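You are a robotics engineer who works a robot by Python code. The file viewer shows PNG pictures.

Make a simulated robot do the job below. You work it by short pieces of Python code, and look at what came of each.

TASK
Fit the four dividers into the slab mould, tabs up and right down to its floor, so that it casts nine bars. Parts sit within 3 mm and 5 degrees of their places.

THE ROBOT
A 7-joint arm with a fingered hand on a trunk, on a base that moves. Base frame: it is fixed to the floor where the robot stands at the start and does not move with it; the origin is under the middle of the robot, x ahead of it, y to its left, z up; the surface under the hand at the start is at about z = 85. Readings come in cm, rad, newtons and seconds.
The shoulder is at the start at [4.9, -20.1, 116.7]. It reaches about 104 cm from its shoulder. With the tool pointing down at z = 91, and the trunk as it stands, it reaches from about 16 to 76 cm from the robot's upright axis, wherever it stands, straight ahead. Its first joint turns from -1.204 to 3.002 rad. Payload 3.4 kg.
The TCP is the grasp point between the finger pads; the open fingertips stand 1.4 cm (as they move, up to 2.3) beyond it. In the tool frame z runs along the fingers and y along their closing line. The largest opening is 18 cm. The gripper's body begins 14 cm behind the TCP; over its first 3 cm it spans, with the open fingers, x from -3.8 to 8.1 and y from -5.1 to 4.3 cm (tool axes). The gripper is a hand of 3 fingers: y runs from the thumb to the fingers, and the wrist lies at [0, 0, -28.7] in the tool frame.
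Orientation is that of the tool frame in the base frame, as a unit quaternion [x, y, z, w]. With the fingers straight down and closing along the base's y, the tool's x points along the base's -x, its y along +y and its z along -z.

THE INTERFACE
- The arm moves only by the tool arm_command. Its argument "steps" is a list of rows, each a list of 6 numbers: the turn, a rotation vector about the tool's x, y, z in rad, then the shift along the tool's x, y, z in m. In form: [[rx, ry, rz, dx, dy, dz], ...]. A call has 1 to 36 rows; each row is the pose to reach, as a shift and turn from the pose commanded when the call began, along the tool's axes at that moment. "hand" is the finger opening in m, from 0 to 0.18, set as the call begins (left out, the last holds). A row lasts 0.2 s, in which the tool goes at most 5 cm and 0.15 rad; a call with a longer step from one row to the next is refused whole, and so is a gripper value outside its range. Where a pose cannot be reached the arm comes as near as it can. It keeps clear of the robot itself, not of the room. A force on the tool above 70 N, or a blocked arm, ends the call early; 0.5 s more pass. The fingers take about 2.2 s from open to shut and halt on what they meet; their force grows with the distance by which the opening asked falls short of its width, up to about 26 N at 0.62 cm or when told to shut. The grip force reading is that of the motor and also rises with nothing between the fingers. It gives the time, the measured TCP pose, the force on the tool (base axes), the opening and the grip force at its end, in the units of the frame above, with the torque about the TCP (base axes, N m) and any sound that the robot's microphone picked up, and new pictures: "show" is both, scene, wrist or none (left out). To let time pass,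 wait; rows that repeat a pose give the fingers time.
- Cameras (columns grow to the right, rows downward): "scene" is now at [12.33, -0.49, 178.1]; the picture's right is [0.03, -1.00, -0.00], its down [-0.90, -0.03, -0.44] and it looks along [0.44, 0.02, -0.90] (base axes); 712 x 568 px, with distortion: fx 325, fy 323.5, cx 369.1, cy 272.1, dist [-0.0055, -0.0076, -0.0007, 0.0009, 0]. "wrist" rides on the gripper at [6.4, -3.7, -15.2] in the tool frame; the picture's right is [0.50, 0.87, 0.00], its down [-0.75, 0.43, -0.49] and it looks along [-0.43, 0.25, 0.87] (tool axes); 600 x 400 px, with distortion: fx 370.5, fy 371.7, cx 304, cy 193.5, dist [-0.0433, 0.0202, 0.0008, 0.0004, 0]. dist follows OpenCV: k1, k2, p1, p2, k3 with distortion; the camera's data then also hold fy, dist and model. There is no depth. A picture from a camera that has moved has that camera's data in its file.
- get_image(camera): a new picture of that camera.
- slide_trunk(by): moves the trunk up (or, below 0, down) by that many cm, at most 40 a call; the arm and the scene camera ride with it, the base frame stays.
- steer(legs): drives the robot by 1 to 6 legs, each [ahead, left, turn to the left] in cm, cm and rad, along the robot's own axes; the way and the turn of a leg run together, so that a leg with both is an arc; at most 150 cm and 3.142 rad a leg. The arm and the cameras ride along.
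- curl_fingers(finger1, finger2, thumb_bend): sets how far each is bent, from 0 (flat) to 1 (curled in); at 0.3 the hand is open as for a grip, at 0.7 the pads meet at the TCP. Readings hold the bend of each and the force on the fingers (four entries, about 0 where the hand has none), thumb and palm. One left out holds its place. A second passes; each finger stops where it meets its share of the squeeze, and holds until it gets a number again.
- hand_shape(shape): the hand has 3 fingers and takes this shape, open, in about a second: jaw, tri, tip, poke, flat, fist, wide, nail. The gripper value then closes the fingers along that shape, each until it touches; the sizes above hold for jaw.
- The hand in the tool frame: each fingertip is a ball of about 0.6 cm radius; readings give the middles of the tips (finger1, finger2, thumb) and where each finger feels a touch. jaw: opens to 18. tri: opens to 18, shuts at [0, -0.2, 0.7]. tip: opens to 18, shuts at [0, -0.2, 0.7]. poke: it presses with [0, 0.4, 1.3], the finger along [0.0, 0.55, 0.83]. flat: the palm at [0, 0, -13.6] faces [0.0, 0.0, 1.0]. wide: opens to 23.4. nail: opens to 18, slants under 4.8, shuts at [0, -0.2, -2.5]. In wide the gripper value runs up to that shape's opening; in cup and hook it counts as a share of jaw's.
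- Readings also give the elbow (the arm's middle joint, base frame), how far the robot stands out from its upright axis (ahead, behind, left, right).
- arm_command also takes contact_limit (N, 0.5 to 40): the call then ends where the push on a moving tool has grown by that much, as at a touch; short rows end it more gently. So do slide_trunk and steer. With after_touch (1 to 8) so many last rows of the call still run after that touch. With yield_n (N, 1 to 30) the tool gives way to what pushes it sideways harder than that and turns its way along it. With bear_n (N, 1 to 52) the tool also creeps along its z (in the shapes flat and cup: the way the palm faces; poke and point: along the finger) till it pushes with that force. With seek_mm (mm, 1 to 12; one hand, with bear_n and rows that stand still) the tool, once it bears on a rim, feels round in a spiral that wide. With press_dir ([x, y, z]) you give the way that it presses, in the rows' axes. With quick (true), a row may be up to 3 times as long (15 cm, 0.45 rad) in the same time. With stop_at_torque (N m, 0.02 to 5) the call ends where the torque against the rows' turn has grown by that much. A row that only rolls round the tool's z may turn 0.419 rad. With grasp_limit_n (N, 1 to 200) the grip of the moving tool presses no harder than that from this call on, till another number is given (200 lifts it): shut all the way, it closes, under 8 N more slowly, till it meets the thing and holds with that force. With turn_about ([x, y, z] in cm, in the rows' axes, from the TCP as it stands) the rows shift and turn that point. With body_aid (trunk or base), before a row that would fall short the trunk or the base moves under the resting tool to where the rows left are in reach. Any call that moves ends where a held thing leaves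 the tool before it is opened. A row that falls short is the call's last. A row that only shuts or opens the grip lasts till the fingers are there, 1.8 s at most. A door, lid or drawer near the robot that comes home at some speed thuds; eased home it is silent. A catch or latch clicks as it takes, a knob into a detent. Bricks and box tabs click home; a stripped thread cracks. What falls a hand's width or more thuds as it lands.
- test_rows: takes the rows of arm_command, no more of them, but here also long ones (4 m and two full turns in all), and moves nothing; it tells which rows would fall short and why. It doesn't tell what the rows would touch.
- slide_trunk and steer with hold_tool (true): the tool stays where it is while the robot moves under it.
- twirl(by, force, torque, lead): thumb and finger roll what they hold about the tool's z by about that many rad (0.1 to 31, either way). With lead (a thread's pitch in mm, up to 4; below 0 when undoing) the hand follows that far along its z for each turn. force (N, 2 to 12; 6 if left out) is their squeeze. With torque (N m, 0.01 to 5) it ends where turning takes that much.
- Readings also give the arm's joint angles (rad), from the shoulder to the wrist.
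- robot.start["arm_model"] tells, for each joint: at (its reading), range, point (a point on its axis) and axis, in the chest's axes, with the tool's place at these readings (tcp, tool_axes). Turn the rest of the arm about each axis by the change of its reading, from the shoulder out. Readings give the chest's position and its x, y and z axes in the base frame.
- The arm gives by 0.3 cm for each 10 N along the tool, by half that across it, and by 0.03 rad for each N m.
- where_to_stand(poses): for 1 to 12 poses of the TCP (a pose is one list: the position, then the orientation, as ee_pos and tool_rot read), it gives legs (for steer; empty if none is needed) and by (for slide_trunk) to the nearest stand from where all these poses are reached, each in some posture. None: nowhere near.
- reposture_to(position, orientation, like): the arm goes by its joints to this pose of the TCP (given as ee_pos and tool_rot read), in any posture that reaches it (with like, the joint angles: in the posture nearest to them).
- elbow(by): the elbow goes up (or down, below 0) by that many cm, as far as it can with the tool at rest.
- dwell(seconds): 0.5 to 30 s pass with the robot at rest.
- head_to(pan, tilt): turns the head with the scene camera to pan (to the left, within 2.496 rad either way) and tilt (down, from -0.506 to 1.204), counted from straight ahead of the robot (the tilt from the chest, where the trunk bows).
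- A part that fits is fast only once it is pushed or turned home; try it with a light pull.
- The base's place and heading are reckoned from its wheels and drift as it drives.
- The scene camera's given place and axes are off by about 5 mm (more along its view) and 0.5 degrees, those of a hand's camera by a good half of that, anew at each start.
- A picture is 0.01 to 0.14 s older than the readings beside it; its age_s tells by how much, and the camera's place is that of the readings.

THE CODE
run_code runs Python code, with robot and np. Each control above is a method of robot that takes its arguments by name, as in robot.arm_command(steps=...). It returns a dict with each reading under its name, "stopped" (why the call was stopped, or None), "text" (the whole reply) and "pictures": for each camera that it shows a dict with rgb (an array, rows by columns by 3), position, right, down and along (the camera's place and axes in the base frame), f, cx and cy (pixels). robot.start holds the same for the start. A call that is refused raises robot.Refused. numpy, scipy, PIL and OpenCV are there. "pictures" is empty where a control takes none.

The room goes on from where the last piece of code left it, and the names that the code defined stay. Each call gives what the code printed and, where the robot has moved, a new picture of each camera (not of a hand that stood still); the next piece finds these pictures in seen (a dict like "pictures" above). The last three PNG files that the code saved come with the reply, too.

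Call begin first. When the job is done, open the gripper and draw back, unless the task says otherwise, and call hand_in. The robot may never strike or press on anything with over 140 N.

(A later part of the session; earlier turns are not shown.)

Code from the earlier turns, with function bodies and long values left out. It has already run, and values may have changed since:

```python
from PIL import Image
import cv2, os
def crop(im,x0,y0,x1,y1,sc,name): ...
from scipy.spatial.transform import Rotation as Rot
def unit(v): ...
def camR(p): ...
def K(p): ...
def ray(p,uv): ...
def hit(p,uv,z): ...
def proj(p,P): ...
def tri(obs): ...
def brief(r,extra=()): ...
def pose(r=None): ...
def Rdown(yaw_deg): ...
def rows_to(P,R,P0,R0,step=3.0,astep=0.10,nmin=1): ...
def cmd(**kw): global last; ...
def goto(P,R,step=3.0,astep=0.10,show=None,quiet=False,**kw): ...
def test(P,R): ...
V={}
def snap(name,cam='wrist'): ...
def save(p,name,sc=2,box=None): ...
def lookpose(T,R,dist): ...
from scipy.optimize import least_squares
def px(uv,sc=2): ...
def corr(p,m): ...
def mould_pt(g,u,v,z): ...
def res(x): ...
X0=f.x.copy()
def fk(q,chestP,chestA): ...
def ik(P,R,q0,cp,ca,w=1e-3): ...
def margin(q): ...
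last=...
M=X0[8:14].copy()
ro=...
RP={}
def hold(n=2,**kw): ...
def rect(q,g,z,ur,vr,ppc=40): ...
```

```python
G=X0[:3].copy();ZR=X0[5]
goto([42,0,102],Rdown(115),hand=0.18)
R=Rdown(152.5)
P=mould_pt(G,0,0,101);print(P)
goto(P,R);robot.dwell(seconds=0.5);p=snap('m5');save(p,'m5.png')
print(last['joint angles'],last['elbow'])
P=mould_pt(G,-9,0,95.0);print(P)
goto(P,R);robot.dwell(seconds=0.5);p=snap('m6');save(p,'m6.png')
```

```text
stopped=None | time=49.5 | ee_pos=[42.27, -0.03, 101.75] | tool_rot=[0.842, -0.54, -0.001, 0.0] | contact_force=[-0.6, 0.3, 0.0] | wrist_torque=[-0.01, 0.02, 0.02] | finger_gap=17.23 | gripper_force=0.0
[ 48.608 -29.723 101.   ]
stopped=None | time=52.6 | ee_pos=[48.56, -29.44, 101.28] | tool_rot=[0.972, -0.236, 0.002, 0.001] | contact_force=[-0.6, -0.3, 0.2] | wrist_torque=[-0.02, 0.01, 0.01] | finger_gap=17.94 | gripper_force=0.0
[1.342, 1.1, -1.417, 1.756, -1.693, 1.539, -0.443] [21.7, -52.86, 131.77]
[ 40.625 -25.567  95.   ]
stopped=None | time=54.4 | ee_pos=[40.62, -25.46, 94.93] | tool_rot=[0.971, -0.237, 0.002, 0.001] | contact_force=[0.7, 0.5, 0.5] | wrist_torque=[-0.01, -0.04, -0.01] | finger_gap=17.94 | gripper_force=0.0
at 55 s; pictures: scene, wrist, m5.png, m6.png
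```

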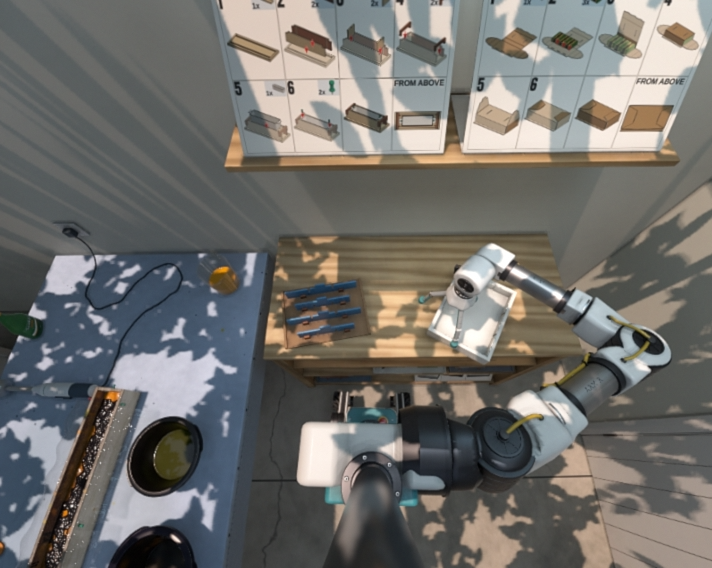

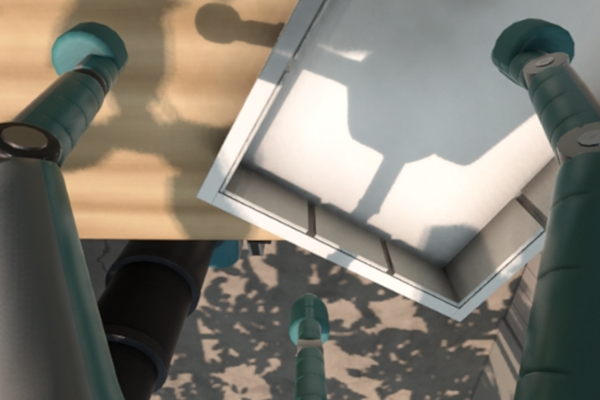

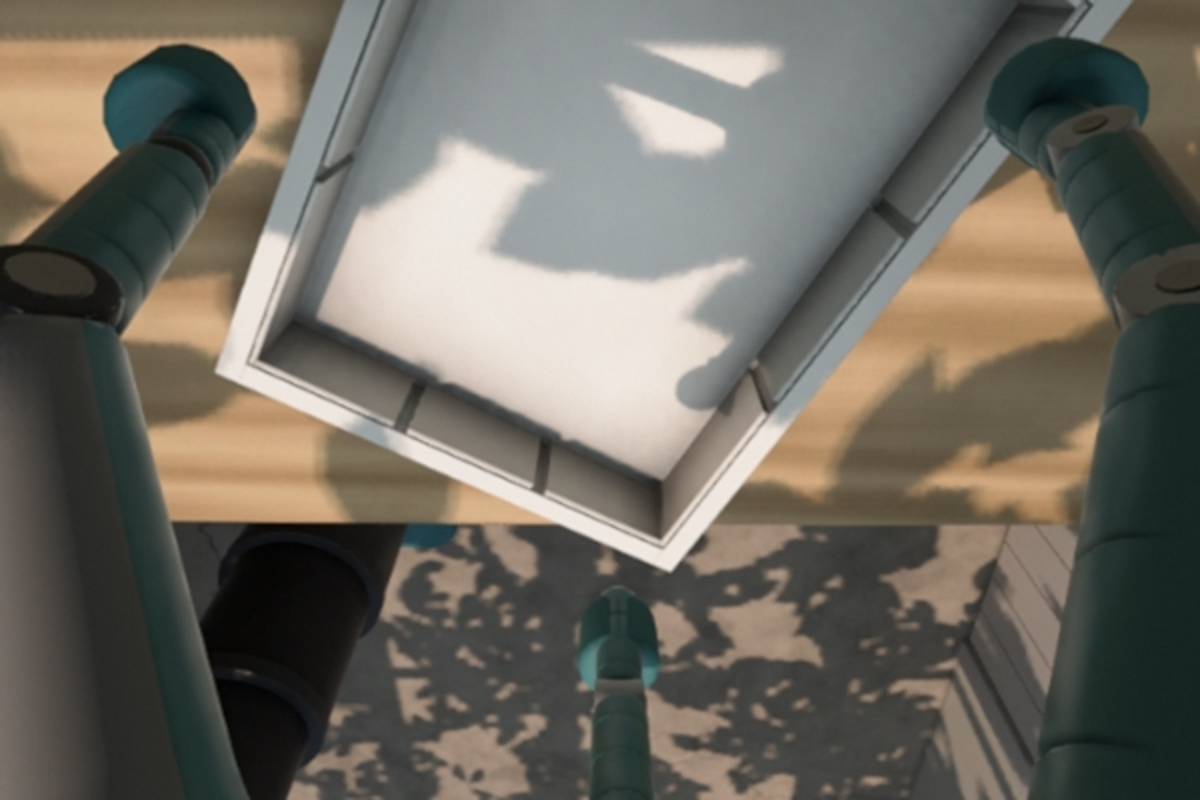

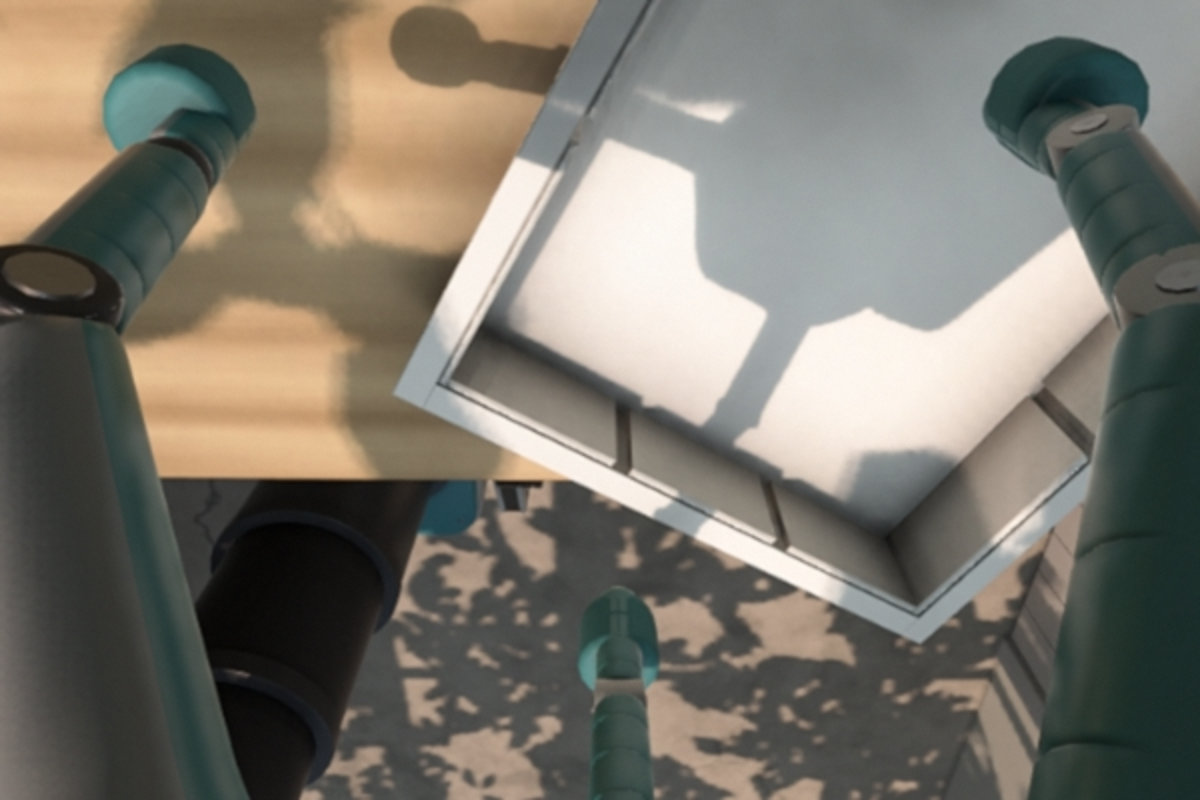

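```python
from scipy.ndimage import map_coordinates, gaussian_filter
def projC(p,Xc):
    x=Xc[:,0]/Xc[:,2]; y=Xc[:,1]/Xc[:,2]; k1,k2,p1,p2,k3=p['dist']; r2=x*x+y*y
    f=1+k1*r2+k2*r2**2
    return np.c_[p['f']*(x*f+2*p1*x*y+p2*(r2+2*x*x))+p['cx'],p['fy']*(y*f+p1*(r2+2*y*y)+2*p2*x*y)+p['cy']]
# object pose in camera: (R,t): Xc=R X+t
def o2c(q,Ro,to):
    Rc=camR(q);return Rc.T@Ro,Rc.T@(np.array(to)-q['position'])
def pert(Rt,d):  # perturb in object frame
    R,t=Rt;return R@Rot.from_rotvec(d[:3]).as_matrix(),t+R@d[3:6]
def prj(p,Rt,X): return projC(p,np.atleast_2d(X)@Rt[0].T+Rt[1])
def camin(Rt): return -Rt[0].T@Rt[1]
MD=dict(L=27.71,W=21.44,l=25.6,w=19.37,li=24.95,wi=18.7,dl=0.08,H=5.0,gu=4.26,gv=3.22,gw=0.64)
def mould_edges(D,c):
    E=[] # (A,B,type) ; z=0 at the rim top
    for sx in(-1,1):
        E.append(((sx*D['L']/2,-D['W']/2+.4,0),(sx*D['L']/2,D['W']/2-.4,0),'g',40))
        E.append(((-D['L']/2+.4,sx*D['W']/2,0),(D['L']/2-.4,sx*D['W']/2,0),'g',50))
        if -sx*c[0]+D['li']/2>5:
            for a,b in((-D['wi']/2+.5,-D['gv']-.7),(-D['gv']+.7,D['gv']-.7),(D['gv']+.7,D['wi']/2-.5)):
                E.append(((sx*D['l']/2,a,-D['dl']/2),(sx*D['l']/2,b,-D['dl']/2),'v',10))
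                E.append(((sx*D['li']/2,a,-D['dl']),(sx*D['li']/2,b,-D['dl']),'g',10))
                E.append(((sx*D['li']/2,a,-D['H']),(sx*D['li']/2,b,-D['H']),'f',6))
            if -sx*c[0]+D['li']/2>9:
              for g in(-1,1):
                for e in(-1,1):
                    y=g*D['gv']+e*D['gw']/2
                    if abs(c[1]-y)<0.6*abs(c[0]-sx*D['li']/2): E.append(((sx*D['li']/2,y,-.8),(sx*D['li']/2,y,-D['H']+.9),'g',8))
        if -sx*c[1]+D['wi']/2>5:
            for a,b in((-D['li']/2+.5,-D['gu']-.7),(-D['gu']+.7,D['gu']-.7),(D['gu']+.7,D['li']/2-.5)):
                E.append(((a,sx*D['w']/2,-D['dl']/2),(b,sx*D['w']/2,-D['dl']/2),'v',12))
                E.append(((a,sx*D['wi']/2,-D['dl']),(b,sx*D['wi']/2,-D['dl']),'g',12))
                E.append(((a,sx*D['wi']/2,-D['H']),(b,sx*D['wi']/2,-D['H']),'f',8))
            if -sx*c[1]+D['wi']/2>9:
              for g in(-1,1):
                for e in(-1,1):
                    x=g*D['gu']+e*D['gw']/2
                    if abs(c[0]-x)<0.6*abs(c[1]-sx*D['wi']/2): E.append(((x,sx*D['wi']/2,-.8),(x,sx*D['wi']/2,-D['H']+.9),'g',8))
    return E
def samples(E):
    X=[];T=[];ty=[]
    for A,B,t,n in E:
        A=np.array(A,float);B=np.array(B,float)
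        for a in (np.arange(n)+.5)/n: X.append(A+(B-A)*a);T.append(unit(B-A));ty.append(t)
    return np.array(X),np.array(T),np.array(ty)
def occl_mask(p,blue=True):
    im=gaussian_filter(p['rgb'].astype(float),(1,1,0));r,g,b=im[...,0],im[...,1],im[...,2]
    m=(g>1.35*r+4)&(b>1.3*r+4)
    if not blue: m&=(b<1.2*g)
    m=cv2.dilate(m.astype(np.uint8),np.ones((7,7),np.uint8))
    if 'fmask' in p: m|=p['fmask']
    return m>0
OPEN=np.zeros((400,600),np.uint8)
cv2.fillPoly(OPEN,[np.array([(0,110),(45,75),(50,20),(132,20),(130,80),(70,165),(130,400),(0,400)]),np.array([(487,15),(580,15),(600,90),(600,400),(508,400),(555,160),(487,70)]),np.array([(285,290),(335,290),(335,400),(285,400)])],1)
def measure(p,Rt,X,T,ty,mask,rad=2.5,thr=4,img=None):
    uv=prj(p,Rt,X);t2=prj(p,Rt,X+T*0.05)-uv;t2/=np.linalg.norm(t2,axis=1)[:,None];n=np.c_[-t2[:,1],t2[:,0]]
    im=p['rgb'].astype(float) if img is None else img
    ss=np.arange(-rad-1,rad+1.01,0.1);out=np.full(len(X),np.nan);wt=np.zeros(len(X))
    Z=(X@Rt[0].T+Rt[1])[:,2]
    ok=(Z>3)&(uv[:,0]>5)&(uv[:,0]<im.shape[1]-6)&(uv[:,1]>5)&(uv[:,1]<im.shape[0]-6)
    idx=np.where(ok)[0];idx=idx[~mask[np.round(uv[idx,1]).astype(int),np.round(uv[idx,0]).astype(int)]]
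    if len(idx)==0: return uv,n,out,wt
    Pp=uv[idx,None,None,:]+ss[None,:,None,None]*n[idx,None,None,:]+np.array([-2,-1,0,1,2.])[None,None,:,None]*t2[idx,None,None,:]
    prof=np.stack([map_coordinates(im[...,c],[Pp[...,1],Pp[...,0]],order=3,mode='nearest').mean(2) for c in range(im.shape[2])],-1)
    for j,i in enumerate(idx):
        pr=prof[j]
        if ty[i]=='v':
            g=pr.mean(1);sc=(g[:-20]+g[20:])/2-g[10:-10];sx=ss[10:-10]
        else:
            sc=np.linalg.norm(pr[10:]-pr[:-10],axis=1)[5:-5]/np.sqrt(im.shape[2]);sx=ss[10:-10]
        k=np.argmax(sc*np.exp(-0.5*(sx/(1.2*rad))**2))
        while 0<k<len(sc)-1 and (sc[k+1]>sc[k] or sc[k-1]>sc[k]): k+=1 if sc[k+1]>sc[k] else -1
        if 0<k<len(sc)-1 and sc[k]>thr: out[i]=sx[k];wt[i]=min(1,sc[k]/15)*(0.5 if ty[i]=='f' else 1)
    return uv,n,out,wt
def Rz(a): return Rot.from_euler('z',a).as_matrix()
def mould_prior(p): return o2c(corr(p,M),Rz(G[2]),[G[0],G[1],ZR])
def fit_mould(p,Rt=None,rads=(4,3,2,1.5),D=None):
    D=D or MD;Rp=mould_prior(p);Rt=Rt or Rp;mask=occl_mask(p)
    for rad in rads:
        X,T,ty=samples(mould_edges(D,camin(Rt)))
        uv,n,o,w=measure(p,Rt,X,T,ty,mask,rad);k=w>0
        if rad>=3: k&=(np.abs(X[:,2])<1e-6)
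        tgt=uv[k]+n[k]*o[k,None]
        def f(d):
            R2=pert(Rt,d);rv=Rot.from_matrix(Rp[0].T@R2[0]).as_rotvec()
            return np.r_[w[k]*((prj(p,R2,X[k])-tgt)*n[k]).sum(1),rv/0.005*0.3,(camin(R2)-camin(Rp))/0.3*0.3]
        o_=least_squares(f,np.zeros(6),loss='soft_l1',f_scale=0.3);Rt=pert(Rt,o_.x)
    return Rt,dict(n=int(k.sum()),rms=float(np.median(np.abs(o_.fun[:-6]))*1.48))
def overlay(p,items,name,sc=3,box=None):
    im=p['rgb'];box=box or (0,0,im.shape[1],im.shape[0]);x0,y0,x1,y1=box
    big=np.array(Image.fromarray(im[y0:y1,x0:x1]).resize(((x1-x0)*sc,(y1-y0)*sc),Image.BICUBIC))
    for Rt,E,col in items:
        for e in E:
            A=np.array(e[0],float);B=np.array(e[1],float);Xs=A+np.linspace(0,1,12)[:,None]*(B-A)
            uv=(prj(p,Rt,Xs)+0.5-[x0,y0])*sc-0.5
            cv2.polylines(big,[np.round(uv*16).astype(np.int32)],False,col,1,cv2.LINE_AA,4)
    Image.fromarray(big).save(name)
MV=['m0','m1','m2','m3','m4','m5','m6'];FR={}
for k in MV:
    V[k]['fmask']=OPEN
    FR[k],inf=fit_mould(V[k]);print(k,inf,camin(FR[k])-camin(mould_prior(V[k])))
overlay(V['m6'],[(FR['m6'],mould_edges(MD,camin(FR['m6'])),(255,0,0))],'o.png',3,(180,60,560,340))
```

```text
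m0 {'n': 319, 'rms': 0.11880012626084113} [-0.021  0.12  -0.095]
m1 {'n': 341, 'rms': 0.12964668558349793} [ 0.025  0.083 -0.109]
m2 {'n': 274, 'rms': 0.15449414250776686} [-0.104 -0.003 -0.035]
m3 {'n': 368, 'rms': 0.17158739133098216} [ 0.121  0.105 -0.061]
m4 {'n': 291, 'rms': 0.14352790998352322} [ 0.095 -0.102 -0.118]
m5 {'n': 342, 'rms': 0.28433169363354877} [-0.265  0.027 -0.097]
m6 {'n': 26, 'rms': 0.4272758140844421} [ 0.043 -0.024  0.112]
at 55 s; pictures: o.png
```

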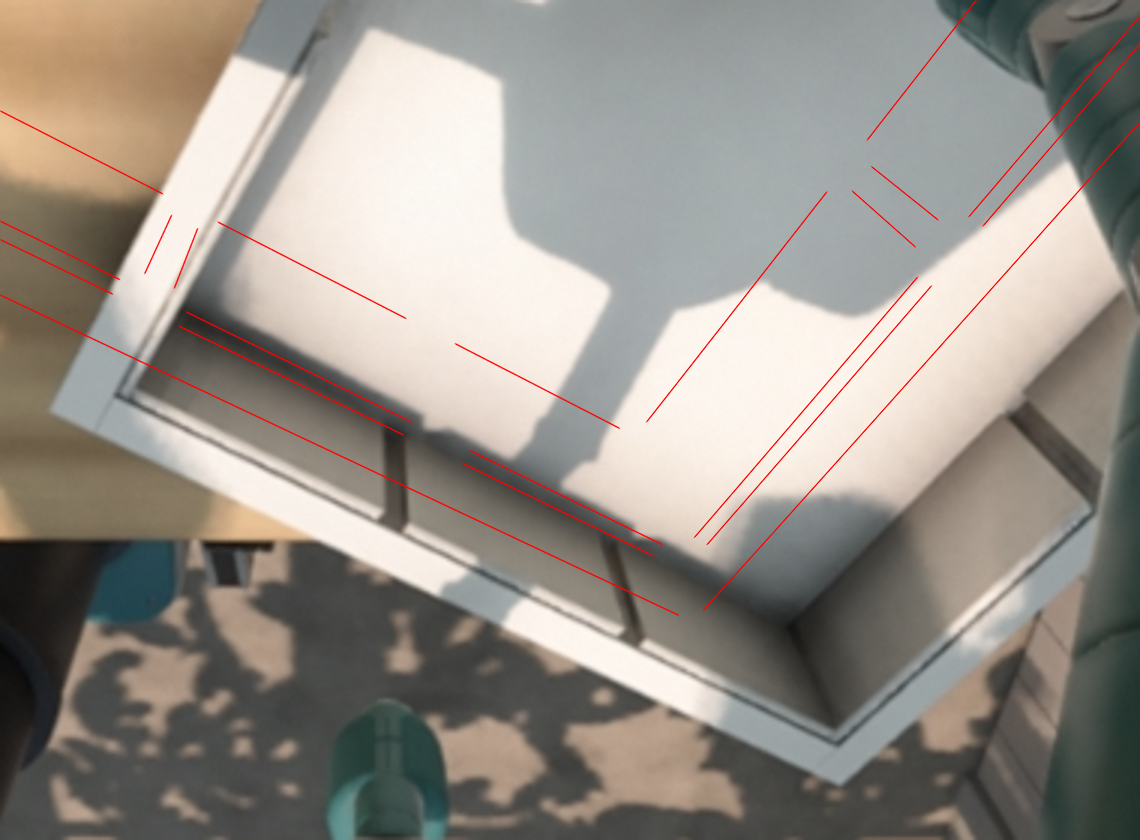

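```python
print(last['text'])
q=corr(V['m6'],M)
A6=hit(q,px((394,394)),ZR);B6=hit(q,px((920,643)),ZR)
print('A',A6,'was',mould_pt(G,-MD['L']/2,MD['W']/2,ZR));print('B',B6,'was',mould_pt(G,-MD['L']/2,-MD['W']/2,ZR));print(np.linalg.norm(A6-B6))
ang=np.arctan2(*(A6-B6)[[1,0]])-np.pi/2;print(np.degrees(ang))
c6=(A6+B6)/2+np.array([np.cos(ang),np.sin(ang),0])*MD['L']/2;print(c6,c6[:2]-G[:2])
p=snap('S3','scene');save(p,'a.png',5,(380,220,600,390));save(V['S2'],'b.png',5,(380,220,600,390))
for k in('m5','m6'):print(V[k]['ee'][0],V[k]['position'],V[k]['age_s'])
```

```text
time: 54.4
ee_pos: [40.62, -25.46, 94.93]
tool_rot: [0.971, -0.237, 0.002, 0.001]
contact_force: [0.7, 0.5, 0.5]
wrist_torque: [-0.01, -0.04, -0.01]
finger_gap: 17.94
gripper_force: 0.0
shape: jaw
bend: [0.3, 0.3, 0.3]
finger forces: [0.0, 0.0, 0.0, 0.0, 0.0, 0.1]
fingertips: [[8.4, 4.76, 0.72], [-8.39, 4.72, 0.8], [0.01, -9.64, 0.74]]
joint angles: [1.215, 1.136, -1.466, 1.988, -1.808, 1.435, -0.232]
elbow: [20.01, -53.69, 129.69]
joints allow a turn about the tool's z of: [3.316, -2.793]
trunk travel left (down, up): [-46.6, 7.7]
robot x, y, heading: [0.25, -0.09, -0.002]
stands out: [50.7, 25.6, 23.9, 61.8]
chest position: [0.42, -0.7, 136.06]
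chest axes: [[1.0, 0.0, -0.0053], [0.0, 1.0, 0.005], [0.0053, -0.005, 1.0]]
head pan, tilt: [0.035, 1.108]
A [ 36.37  -18.97   91.034] was [ 41.267 -13.817  91.034]
B [ 26.188 -37.655  91.034] was [ 31.369 -32.835  91.034]
21.28012147794498
-28.587799855301434
[ 43.445 -34.942  91.034] [-5.163 -5.22 ]
[ 48.56 -29.44 101.28] [ 55.96 -29.09 116.67] 0.033
[ 40.62 -25.46  94.93] [ 47.88 -25.1  110.15] 0.03
at 55 s; pictures: a.png, b.png
```

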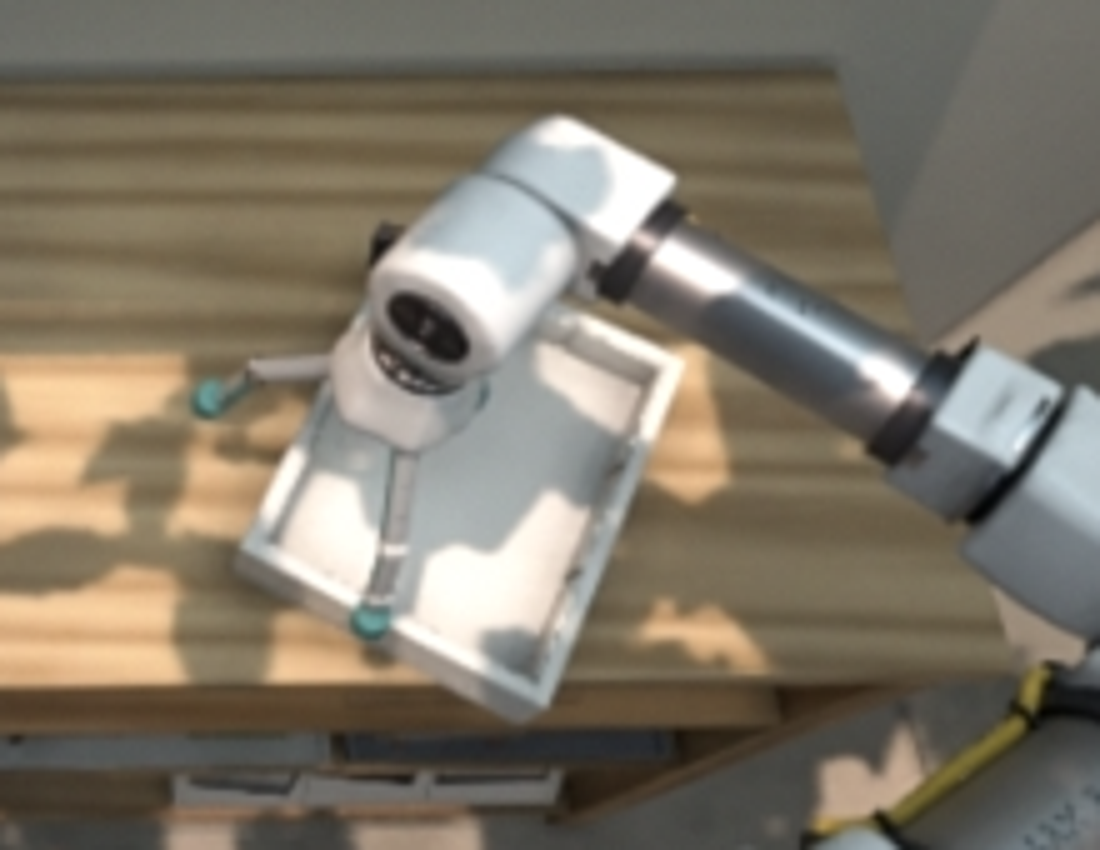

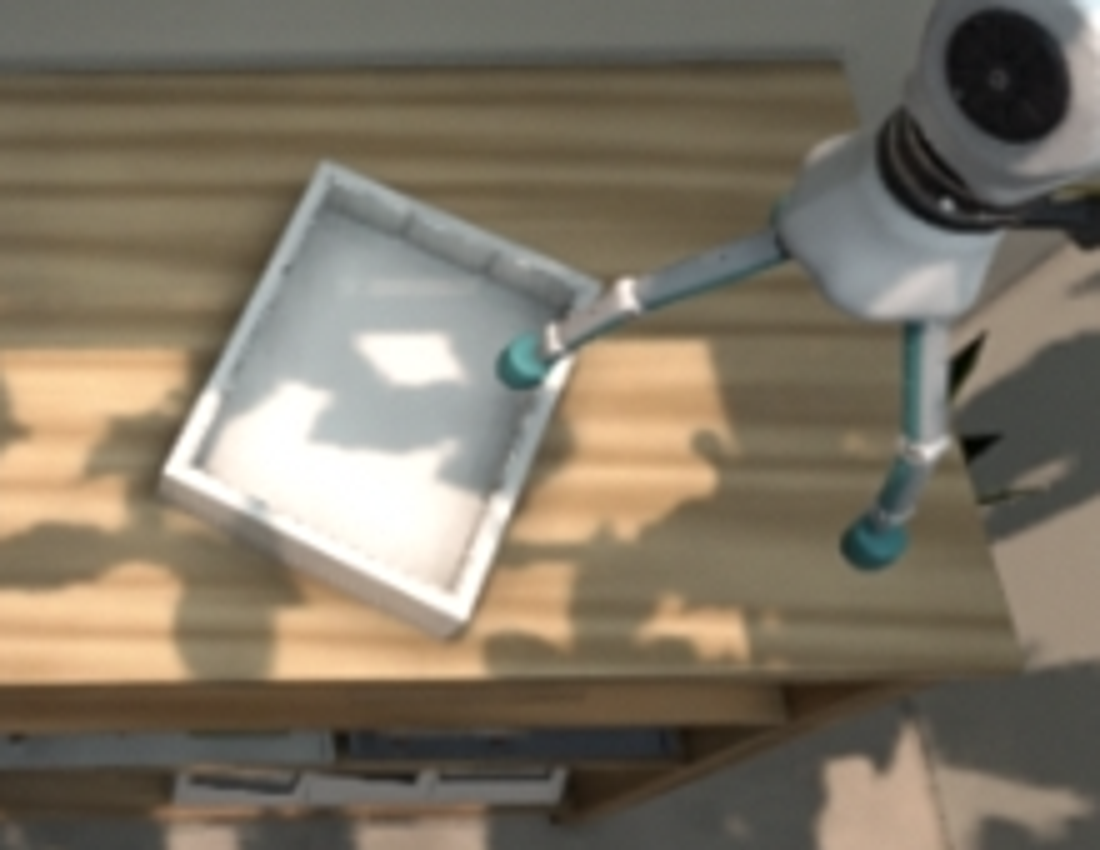

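```python
G_orig=G.copy()
G=np.array([c6[0],c6[1],ang])
FR['m6'],inf=fit_mould(V['m6'],rads=(6,4,3,2,1.5));print(inf)
P,R=pose();goto(P+[0,0,6],R)
goto(mould_pt(G,2,2,101.5),Rdown(151.4));robot.dwell(seconds=2);p=snap('m7');p['fmask']=OPEN
FR['m7'],inf=fit_mould(p,rads=(6,4,3,2,1.5));print(inf)
def world_of(p,Rt):
    q=corr(p,M);Rc=camR(q);Rw=Rc@Rt[0];tw=Rc@Rt[1]+q['position'];return tw,Rot.from_matrix(Rw).as_euler('ZYX',degrees=True)
for k in FR: print(k,*world_of(V[k],FR[k]))
overlay(p,[(FR['m7'],mould_edges(MD,camin(FR['m7'])),(255,0,0))],'o.png',2)
```

```text
{'n': 194, 'rms': 0.21349824174133258}
stopped=None | time=56.0 | ee_pos=[40.38, -25.57, 100.82] | tool_rot=[0.971, -0.237, 0.001, 0.001] | contact_force=[-0.2, 0.6, 0.2] | wrist_torque=[-0.02, 0.01, -0.01] | finger_gap=17.94 | gripper_force=0.1
stopped=None | time=57.5 | ee_pos=[46.32, -34.11, 101.66] | tool_rot=[0.969, -0.247, -0.004, -0.002] | contact_force=[-0.3, 0.0, 0.3] | wrist_torque=[-0.01, 0.0, 0.0] | finger_gap=17.94 | gripper_force=0.0
{'n': 298, 'rms': 0.1695615924399345}
m0 [ 48.613 -29.854  91.145] [-27.541  -0.06    0.025]
m1 [ 48.57  -29.728  91.179] [-27.604   0.073   0.086]
m2 [ 48.668 -29.749  91.09 ] [-27.528   0.092  -0.015]
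m3 [ 48.534 -29.813  91.098] [-27.535  -0.206  -0.019]
m4 [ 48.576 -29.629  91.155] [-27.621  -0.015  -0.006]
m5 [ 48.73  -29.72   91.154] [-27.661   0.325   0.152]
m6 [ 43.326 -34.882  90.981] [-28.441  -0.26   -0.192]
m7 [ 43.468 -34.998  91.052] [-28.895   0.293   0.211]
at 59 s; pictures: scene, wrist, o.png
```

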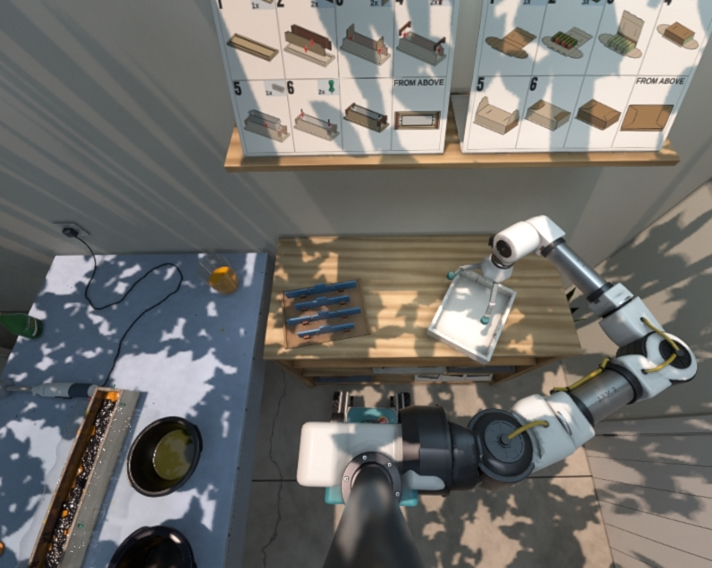

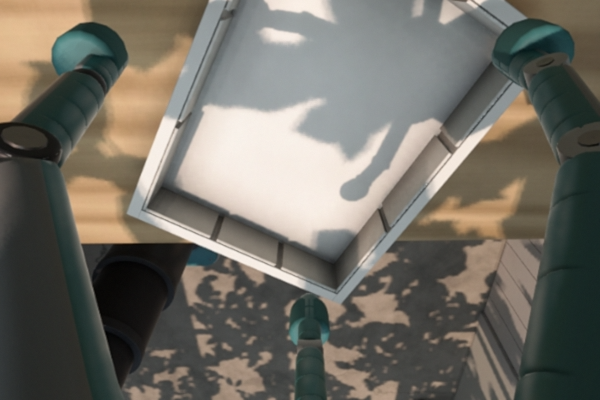

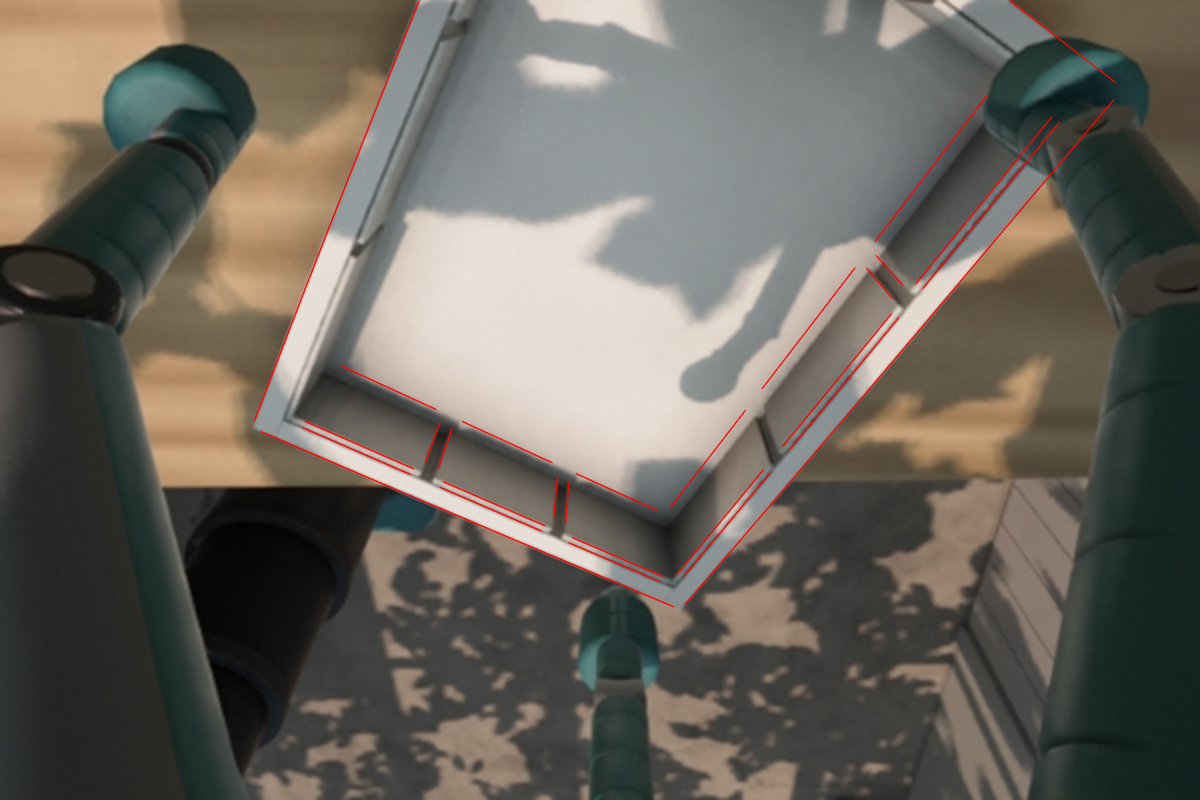

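```python
MD['H']=4.25
MV=['m0','m1','m2','m3','m4','m5','m6','m7']
keys=list(MD.keys())
G1=G_orig.copy();G2=G.copy()
for it,rad in enumerate((3,2,1.5,1.2)):
    dat={}
    for k in MV:
        p=V[k];c=camin(FR[k]);X,T,ty=samples(mould_edges(MD,c))
        Jd=[]
        for kk in keys:
            D2=dict(MD);D2[kk]+=1e-4;Jd.append((samples(mould_edges(D2,c))[0]-X)/1e-4)
        Jd=np.array(Jd)
        uv,n,o,w=measure(p,FR[k],X,T,ty,occl_mask(p),rad);m=w>0
        dat[k]=(X[m],Jd[:,m],uv[m]+n[m]*o[m,None],n[m],w[m],ty[m])
    nk=len(keys)
    def f(x,parts=False):
        dd=x[:nk];m_=x[nk:nk+6];g1=x[nk+6:nk+9];g2=x[nk+9:nk+12];zr=x[nk+12];r=[];pr=[]
        for i,k in enumerate(MV):
            X,Jd,tgt,n,w,ty=dat[k];Rt=pert(FR[k],x[nk+13+6*i:nk+19+6*i])
            r.append(w*((prj(V[k],Rt,X+np.tensordot(dd,Jd,1))-tgt)*n).sum(1))
            g=g2 if k in('m6','m7') else g1
            Rp=o2c(corr(V[k],m_),Rz(g[2]),[g[0],g[1],zr])
            pr.append(np.r_[Rot.from_matrix(Rp[0].T@Rt[0]).as_rotvec()/0.002,(camin(Rt)-camin(Rp))/0.07]*0.3)
        if parts: return r,pr
        return np.r_[np.concatenate(r),np.concatenate(pr),m_[:3]/0.005*0.3,m_[3:]/0.2*0.3]
    x0=np.r_[np.zeros(nk),M,G1,G2,ZR,np.zeros(6*len(MV))]
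    o_=least_squares(f,x0,loss='soft_l1',f_scale=0.3);x=o_.x
    r,pr=f(x,True)
    for i,kk in enumerate(keys): MD[kk]+=x[i]
    M=x[nk:nk+6].copy();G1=x[nk+6:nk+9].copy();G2=x[nk+9:nk+12].copy();ZR=x[nk+12]
    for i,k in enumerate(MV): FR[k]=pert(FR[k],x[nk+13+6*i:nk+19+6*i])
    print({k:round(v,3) for k,v in MD.items()},M,G1,G2,ZR,[round(np.median(np.abs(a))*1.48,2) for a in r])
print(np.array(pr)/0.3*[.115,.115,.115,.07,.07,.07])
G=G2.copy();print(np.degrees(G[2]))
overlay(V['m6'],[(FR['m6'],mould_edges(MD,camin(FR['m6'])),(255,0,0))],'o.png',3,(180,60,560,340))
```

```text
{'L': np.float64(27.965), 'W': np.float64(21.64), 'l': np.float64(25.854), 'w': np.float64(19.532), 'li': np.float64(25.236), 'wi': np.float64(19.089), 'dl': np.float64(0.04), 'H': np.float64(4.071), 'gu': np.float64(4.311), 'gv': np.float64(3.258), 'gw': np.float64(0.608)} [-0.003 -0.001  0.002 -0.211 -0.002  0.002] [ 48.643 -29.671  -0.474] [ 43.403 -34.934  -0.494] 90.61563698811031 [np.float64(0.14), np.float64(0.13), np.float64(0.16), np.float64(0.14), np.float64(0.16), np.float64(0.16), np.float64(0.12), np.float64(0.15)]
{'L': np.float64(27.975), 'W': np.float64(21.647), 'l': np.float64(25.831), 'w': np.float64(19.51), 'li': np.float64(25.196), 'wi': np.float64(19.239), 'dl': np.float64(-0.003), 'H': np.float64(4.126), 'gu': np.float64(4.314), 'gv': np.float64(3.257), 'gw': np.float64(0.609)} [-0.004 -0.001  0.002 -0.199 -0.019 -0.008] [ 48.655 -29.663  -0.474] [ 43.398 -34.944  -0.495] 90.61814649260305 [np.float64(0.16), np.float64(0.12), np.float64(0.22), np.float64(0.14), np.float64(0.18), np.float64(0.21), np.float64(0.18), np.float64(0.26)]
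{'L': np.float64(28.0), 'W': np.float64(21.671), 'l': np.float64(25.883), 'w': np.float64(19.564), 'li': np.float64(25.261), 'wi': np.float64(19.408), 'dl': np.float64(0.046), 'H': np.float64(4.238), 'gu': np.float64(4.316), 'gv': np.float64(3.262), 'gw': np.float64(0.61)} [-0.004 -0.002  0.002 -0.209 -0.021 -0.009] [ 48.667 -29.659  -0.474] [ 43.378 -34.907  -0.494] 90.58017973020655 [np.float64(0.11), np.float64(0.11), np.float64(0.16), np.float64(0.14), np.float64(0.17), np.float64(0.18), np.float64(0.11), np.float64(0.21)]
{'L': np.float64(28.018), 'W': np.float64(21.687), 'l': np.float64(25.912), 'w': np.float64(19.59), 'li': np.float64(25.285), 'wi': np.float64(19.456), 'dl': np.float64(0.067), 'H': np.float64(4.301), 'gu': np.float64(4.32), 'gv': np.float64(3.265), 'gw': np.float64(0.611)} [-0.004 -0.002  0.001 -0.202 -0.035 -0.015] [ 48.662 -29.671  -0.474] [ 43.372 -34.884  -0.494] 90.55941631330059 [np.float64(0.13), np.float64(0.12), np.float64(0.15), np.float64(0.14), np.float64(0.13), np.float64(0.13), np.float64(0.17), np.float64(0.16)]
[[-0.019 -0.008 -0.02  -0.086  0.051  0.006]
 [ 0.025  0.085  0.029  0.075 -0.019 -0.013]
 [-0.071  0.058  0.051  0.025 -0.054  0.022]
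 [-0.053 -0.138  0.057  0.053  0.064 -0.023]
 [ 0.011  0.048 -0.058 -0.018 -0.04  -0.052]
 [ 0.139  0.102 -0.058 -0.059  0.007 -0.057]
 [-0.132 -0.076  0.149  0.008 -0.043  0.079]
 [ 0.044 -0.043 -0.104 -0.008  0.043  0.051]]
-28.282028057044634
at 59 s; pictures: o.png
```

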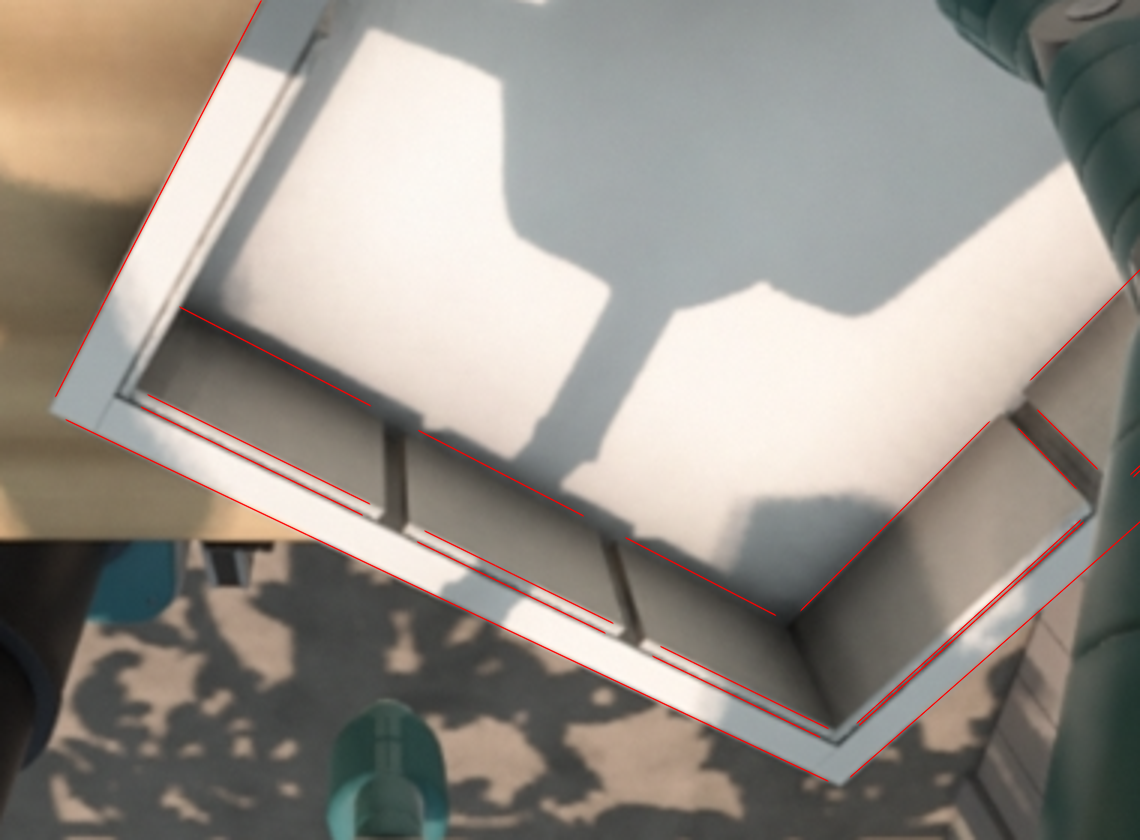

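```python
MD={k:float(v) for k,v in MD.items()}
MD.update(L=28.0,W=21.67,l=25.88,w=19.56,li=25.26,wi=18.94,dl=0.05,H=4.1,gu=4.315,gv=3.26,gw=0.61)
_me=mould_edges
def mould_edges(D,c):
    return [e for e in _me(D,c) if not (e[2]=='g' and abs(e[0][2]+D['dl'])<1e-9 and abs(e[1][2]+D['dl'])<1e-9)]
PD=dict(LL=25.6,LS=19.3,H=5.2,t=0.42,tw=3.45,th=2.25,sL=4.315,sS=3.26,sw=0.62)
def plate_outline(D,kind):
    L=D['LL'] if kind=='L' else D['LS'];H=D['H'];tw=D['tw']/2;th=D['th'];sw=D['sw']/2
    O=[] # (x0,z0,x1,z1,nx,nz,n) origin: middle of bottom edge
    for sx in(-1,1):
        O.append((sx*L/2,.3,sx*L/2,H-.3,sx,0,10))
        O.append((sx*tw,H+.4,sx*tw,H+th-.3,sx,0,4))
        if kind=='L':
            O.append((sx*(L/2-.3),H,sx*(D['sL']+sw+.3),H,0,1,14));O.append((sx*(tw+.4),H,sx*(D['sL']-sw-.3),H,0,1,3))
            O.append((0,0,sx*(L/2-.3),0,0,-1,24))
        else:
            O.append((sx*(L/2-.3),H,sx*(tw+.4),H,0,1,16))
            O.append((sx*(L/2-.3),0,sx*(D['sS']+sw+.3),0,0,-1,14));O.append((0,0,sx*(D['sS']-sw-.3),0,0,-1,6))
    O.append((-tw+.3,H+th,tw-.3,H+th,0,1,6))
    return O
def plate_edges(D,kind,c,inner=True):
    E=[];t=D['t']/2;sy=np.sign(c[1])
    for x0,z0,x1,z1,nx,nz,n in plate_outline(D,kind):
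        vis=(c[0]-x0)*nx+(c[2]-z0)*nz>0
        if vis:
            E.append(((x0,-sy*t,z0),(x1,-sy*t,z1),'s',n))
            if abs(c[1])<t: E.append(((x0,sy*t,z0),(x1,sy*t,z1),'s',n))
            elif inner and nz==1: E.append(((x0,sy*t,z0),(x1,sy*t,z1),'i',n))
        elif abs(c[1])>t+.3: E.append(((x0,sy*t,z0),(x1,sy*t,z1),'s',n))
    return E
def plate_wire(D,kind):
    L=D['LL'] if kind=='L' else D['LS'];H=D['H'];tw=D['tw']/2;th=D['th'];sw=D['sw']/2;sp=D['s'+kind]
    if kind=='L': half=[(0,0),(L/2,0),(L/2,H),(sp+sw,H),(sp+sw,H/2),(sp-sw,H/2),(sp-sw,H),(tw,H),(tw,H+th),(0,H+th)]
    else: half=[(0,0),(sp-sw,0),(sp-sw,H/2),(sp+sw,H/2),(sp+sw,0),(L/2,0),(L/2,H),(tw,H),(tw,H+th),(0,H+th)]
    return [((sx*a[0],y,a[1]),(sx*b[0],y,b[1])) for sx in(-1,1) for y in(-D['t']/2,D['t']/2) for a,b in zip(half[:-1],half[1:])]
for c in list(RP):
    RP[c]=tri([(corr(V[k],M),px(o[c])) for k,o in ro.items() if c in o])[0]
PW={}
for d in('S1','L1','S2','L2'):
    v=RP[d+'L']-RP[d+'R'];mid=(RP[d+'L']+RP[d+'R']+RP[d+'l']+RP[d+'r'])/4
    PW[d]=np.array([mid[0],mid[1],85.3,np.arctan2(v[1],v[0]),0.]);print(d,PW[d],np.linalg.norm(v),RP[d+'l'][2],RP[d+'L'][2],RP[d+'b'][2])
def plateRt(q,w): return o2c(q,Rot.from_euler('ZX',[w[3],w[4]]).as_matrix(),w[:3])
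for k in('r0','r2'):
    q=corr(V[k],M);overlay(V[k],[(plateRt(q,PW[d]),plate_wire(PD,d[0]),(255,255,0)) for d in PW],k+'.png',3,(100,0,500,340))
```

```text
S1 [36.078 15.832 85.3    1.773  0.   ] 19.68147015877031 92.62792780273725 90.01751296608317 85.0701235960081
L1 [41.167 16.775 85.3    1.775  0.   ] 25.61796561842332 92.67044573313072 90.32305203981988 85.2195561867054
S2 [46.282 17.809 85.3    1.777  0.   ] 19.261176775360855 92.52623074088785 90.4113617042945 84.98201198321416
L2 [51.52  19.033 85.3    1.784  0.   ] 25.59422732529864 92.12221965530804 90.31256284302 84.9670637290019
at 59 s; pictures: r0.png, r2.png
```

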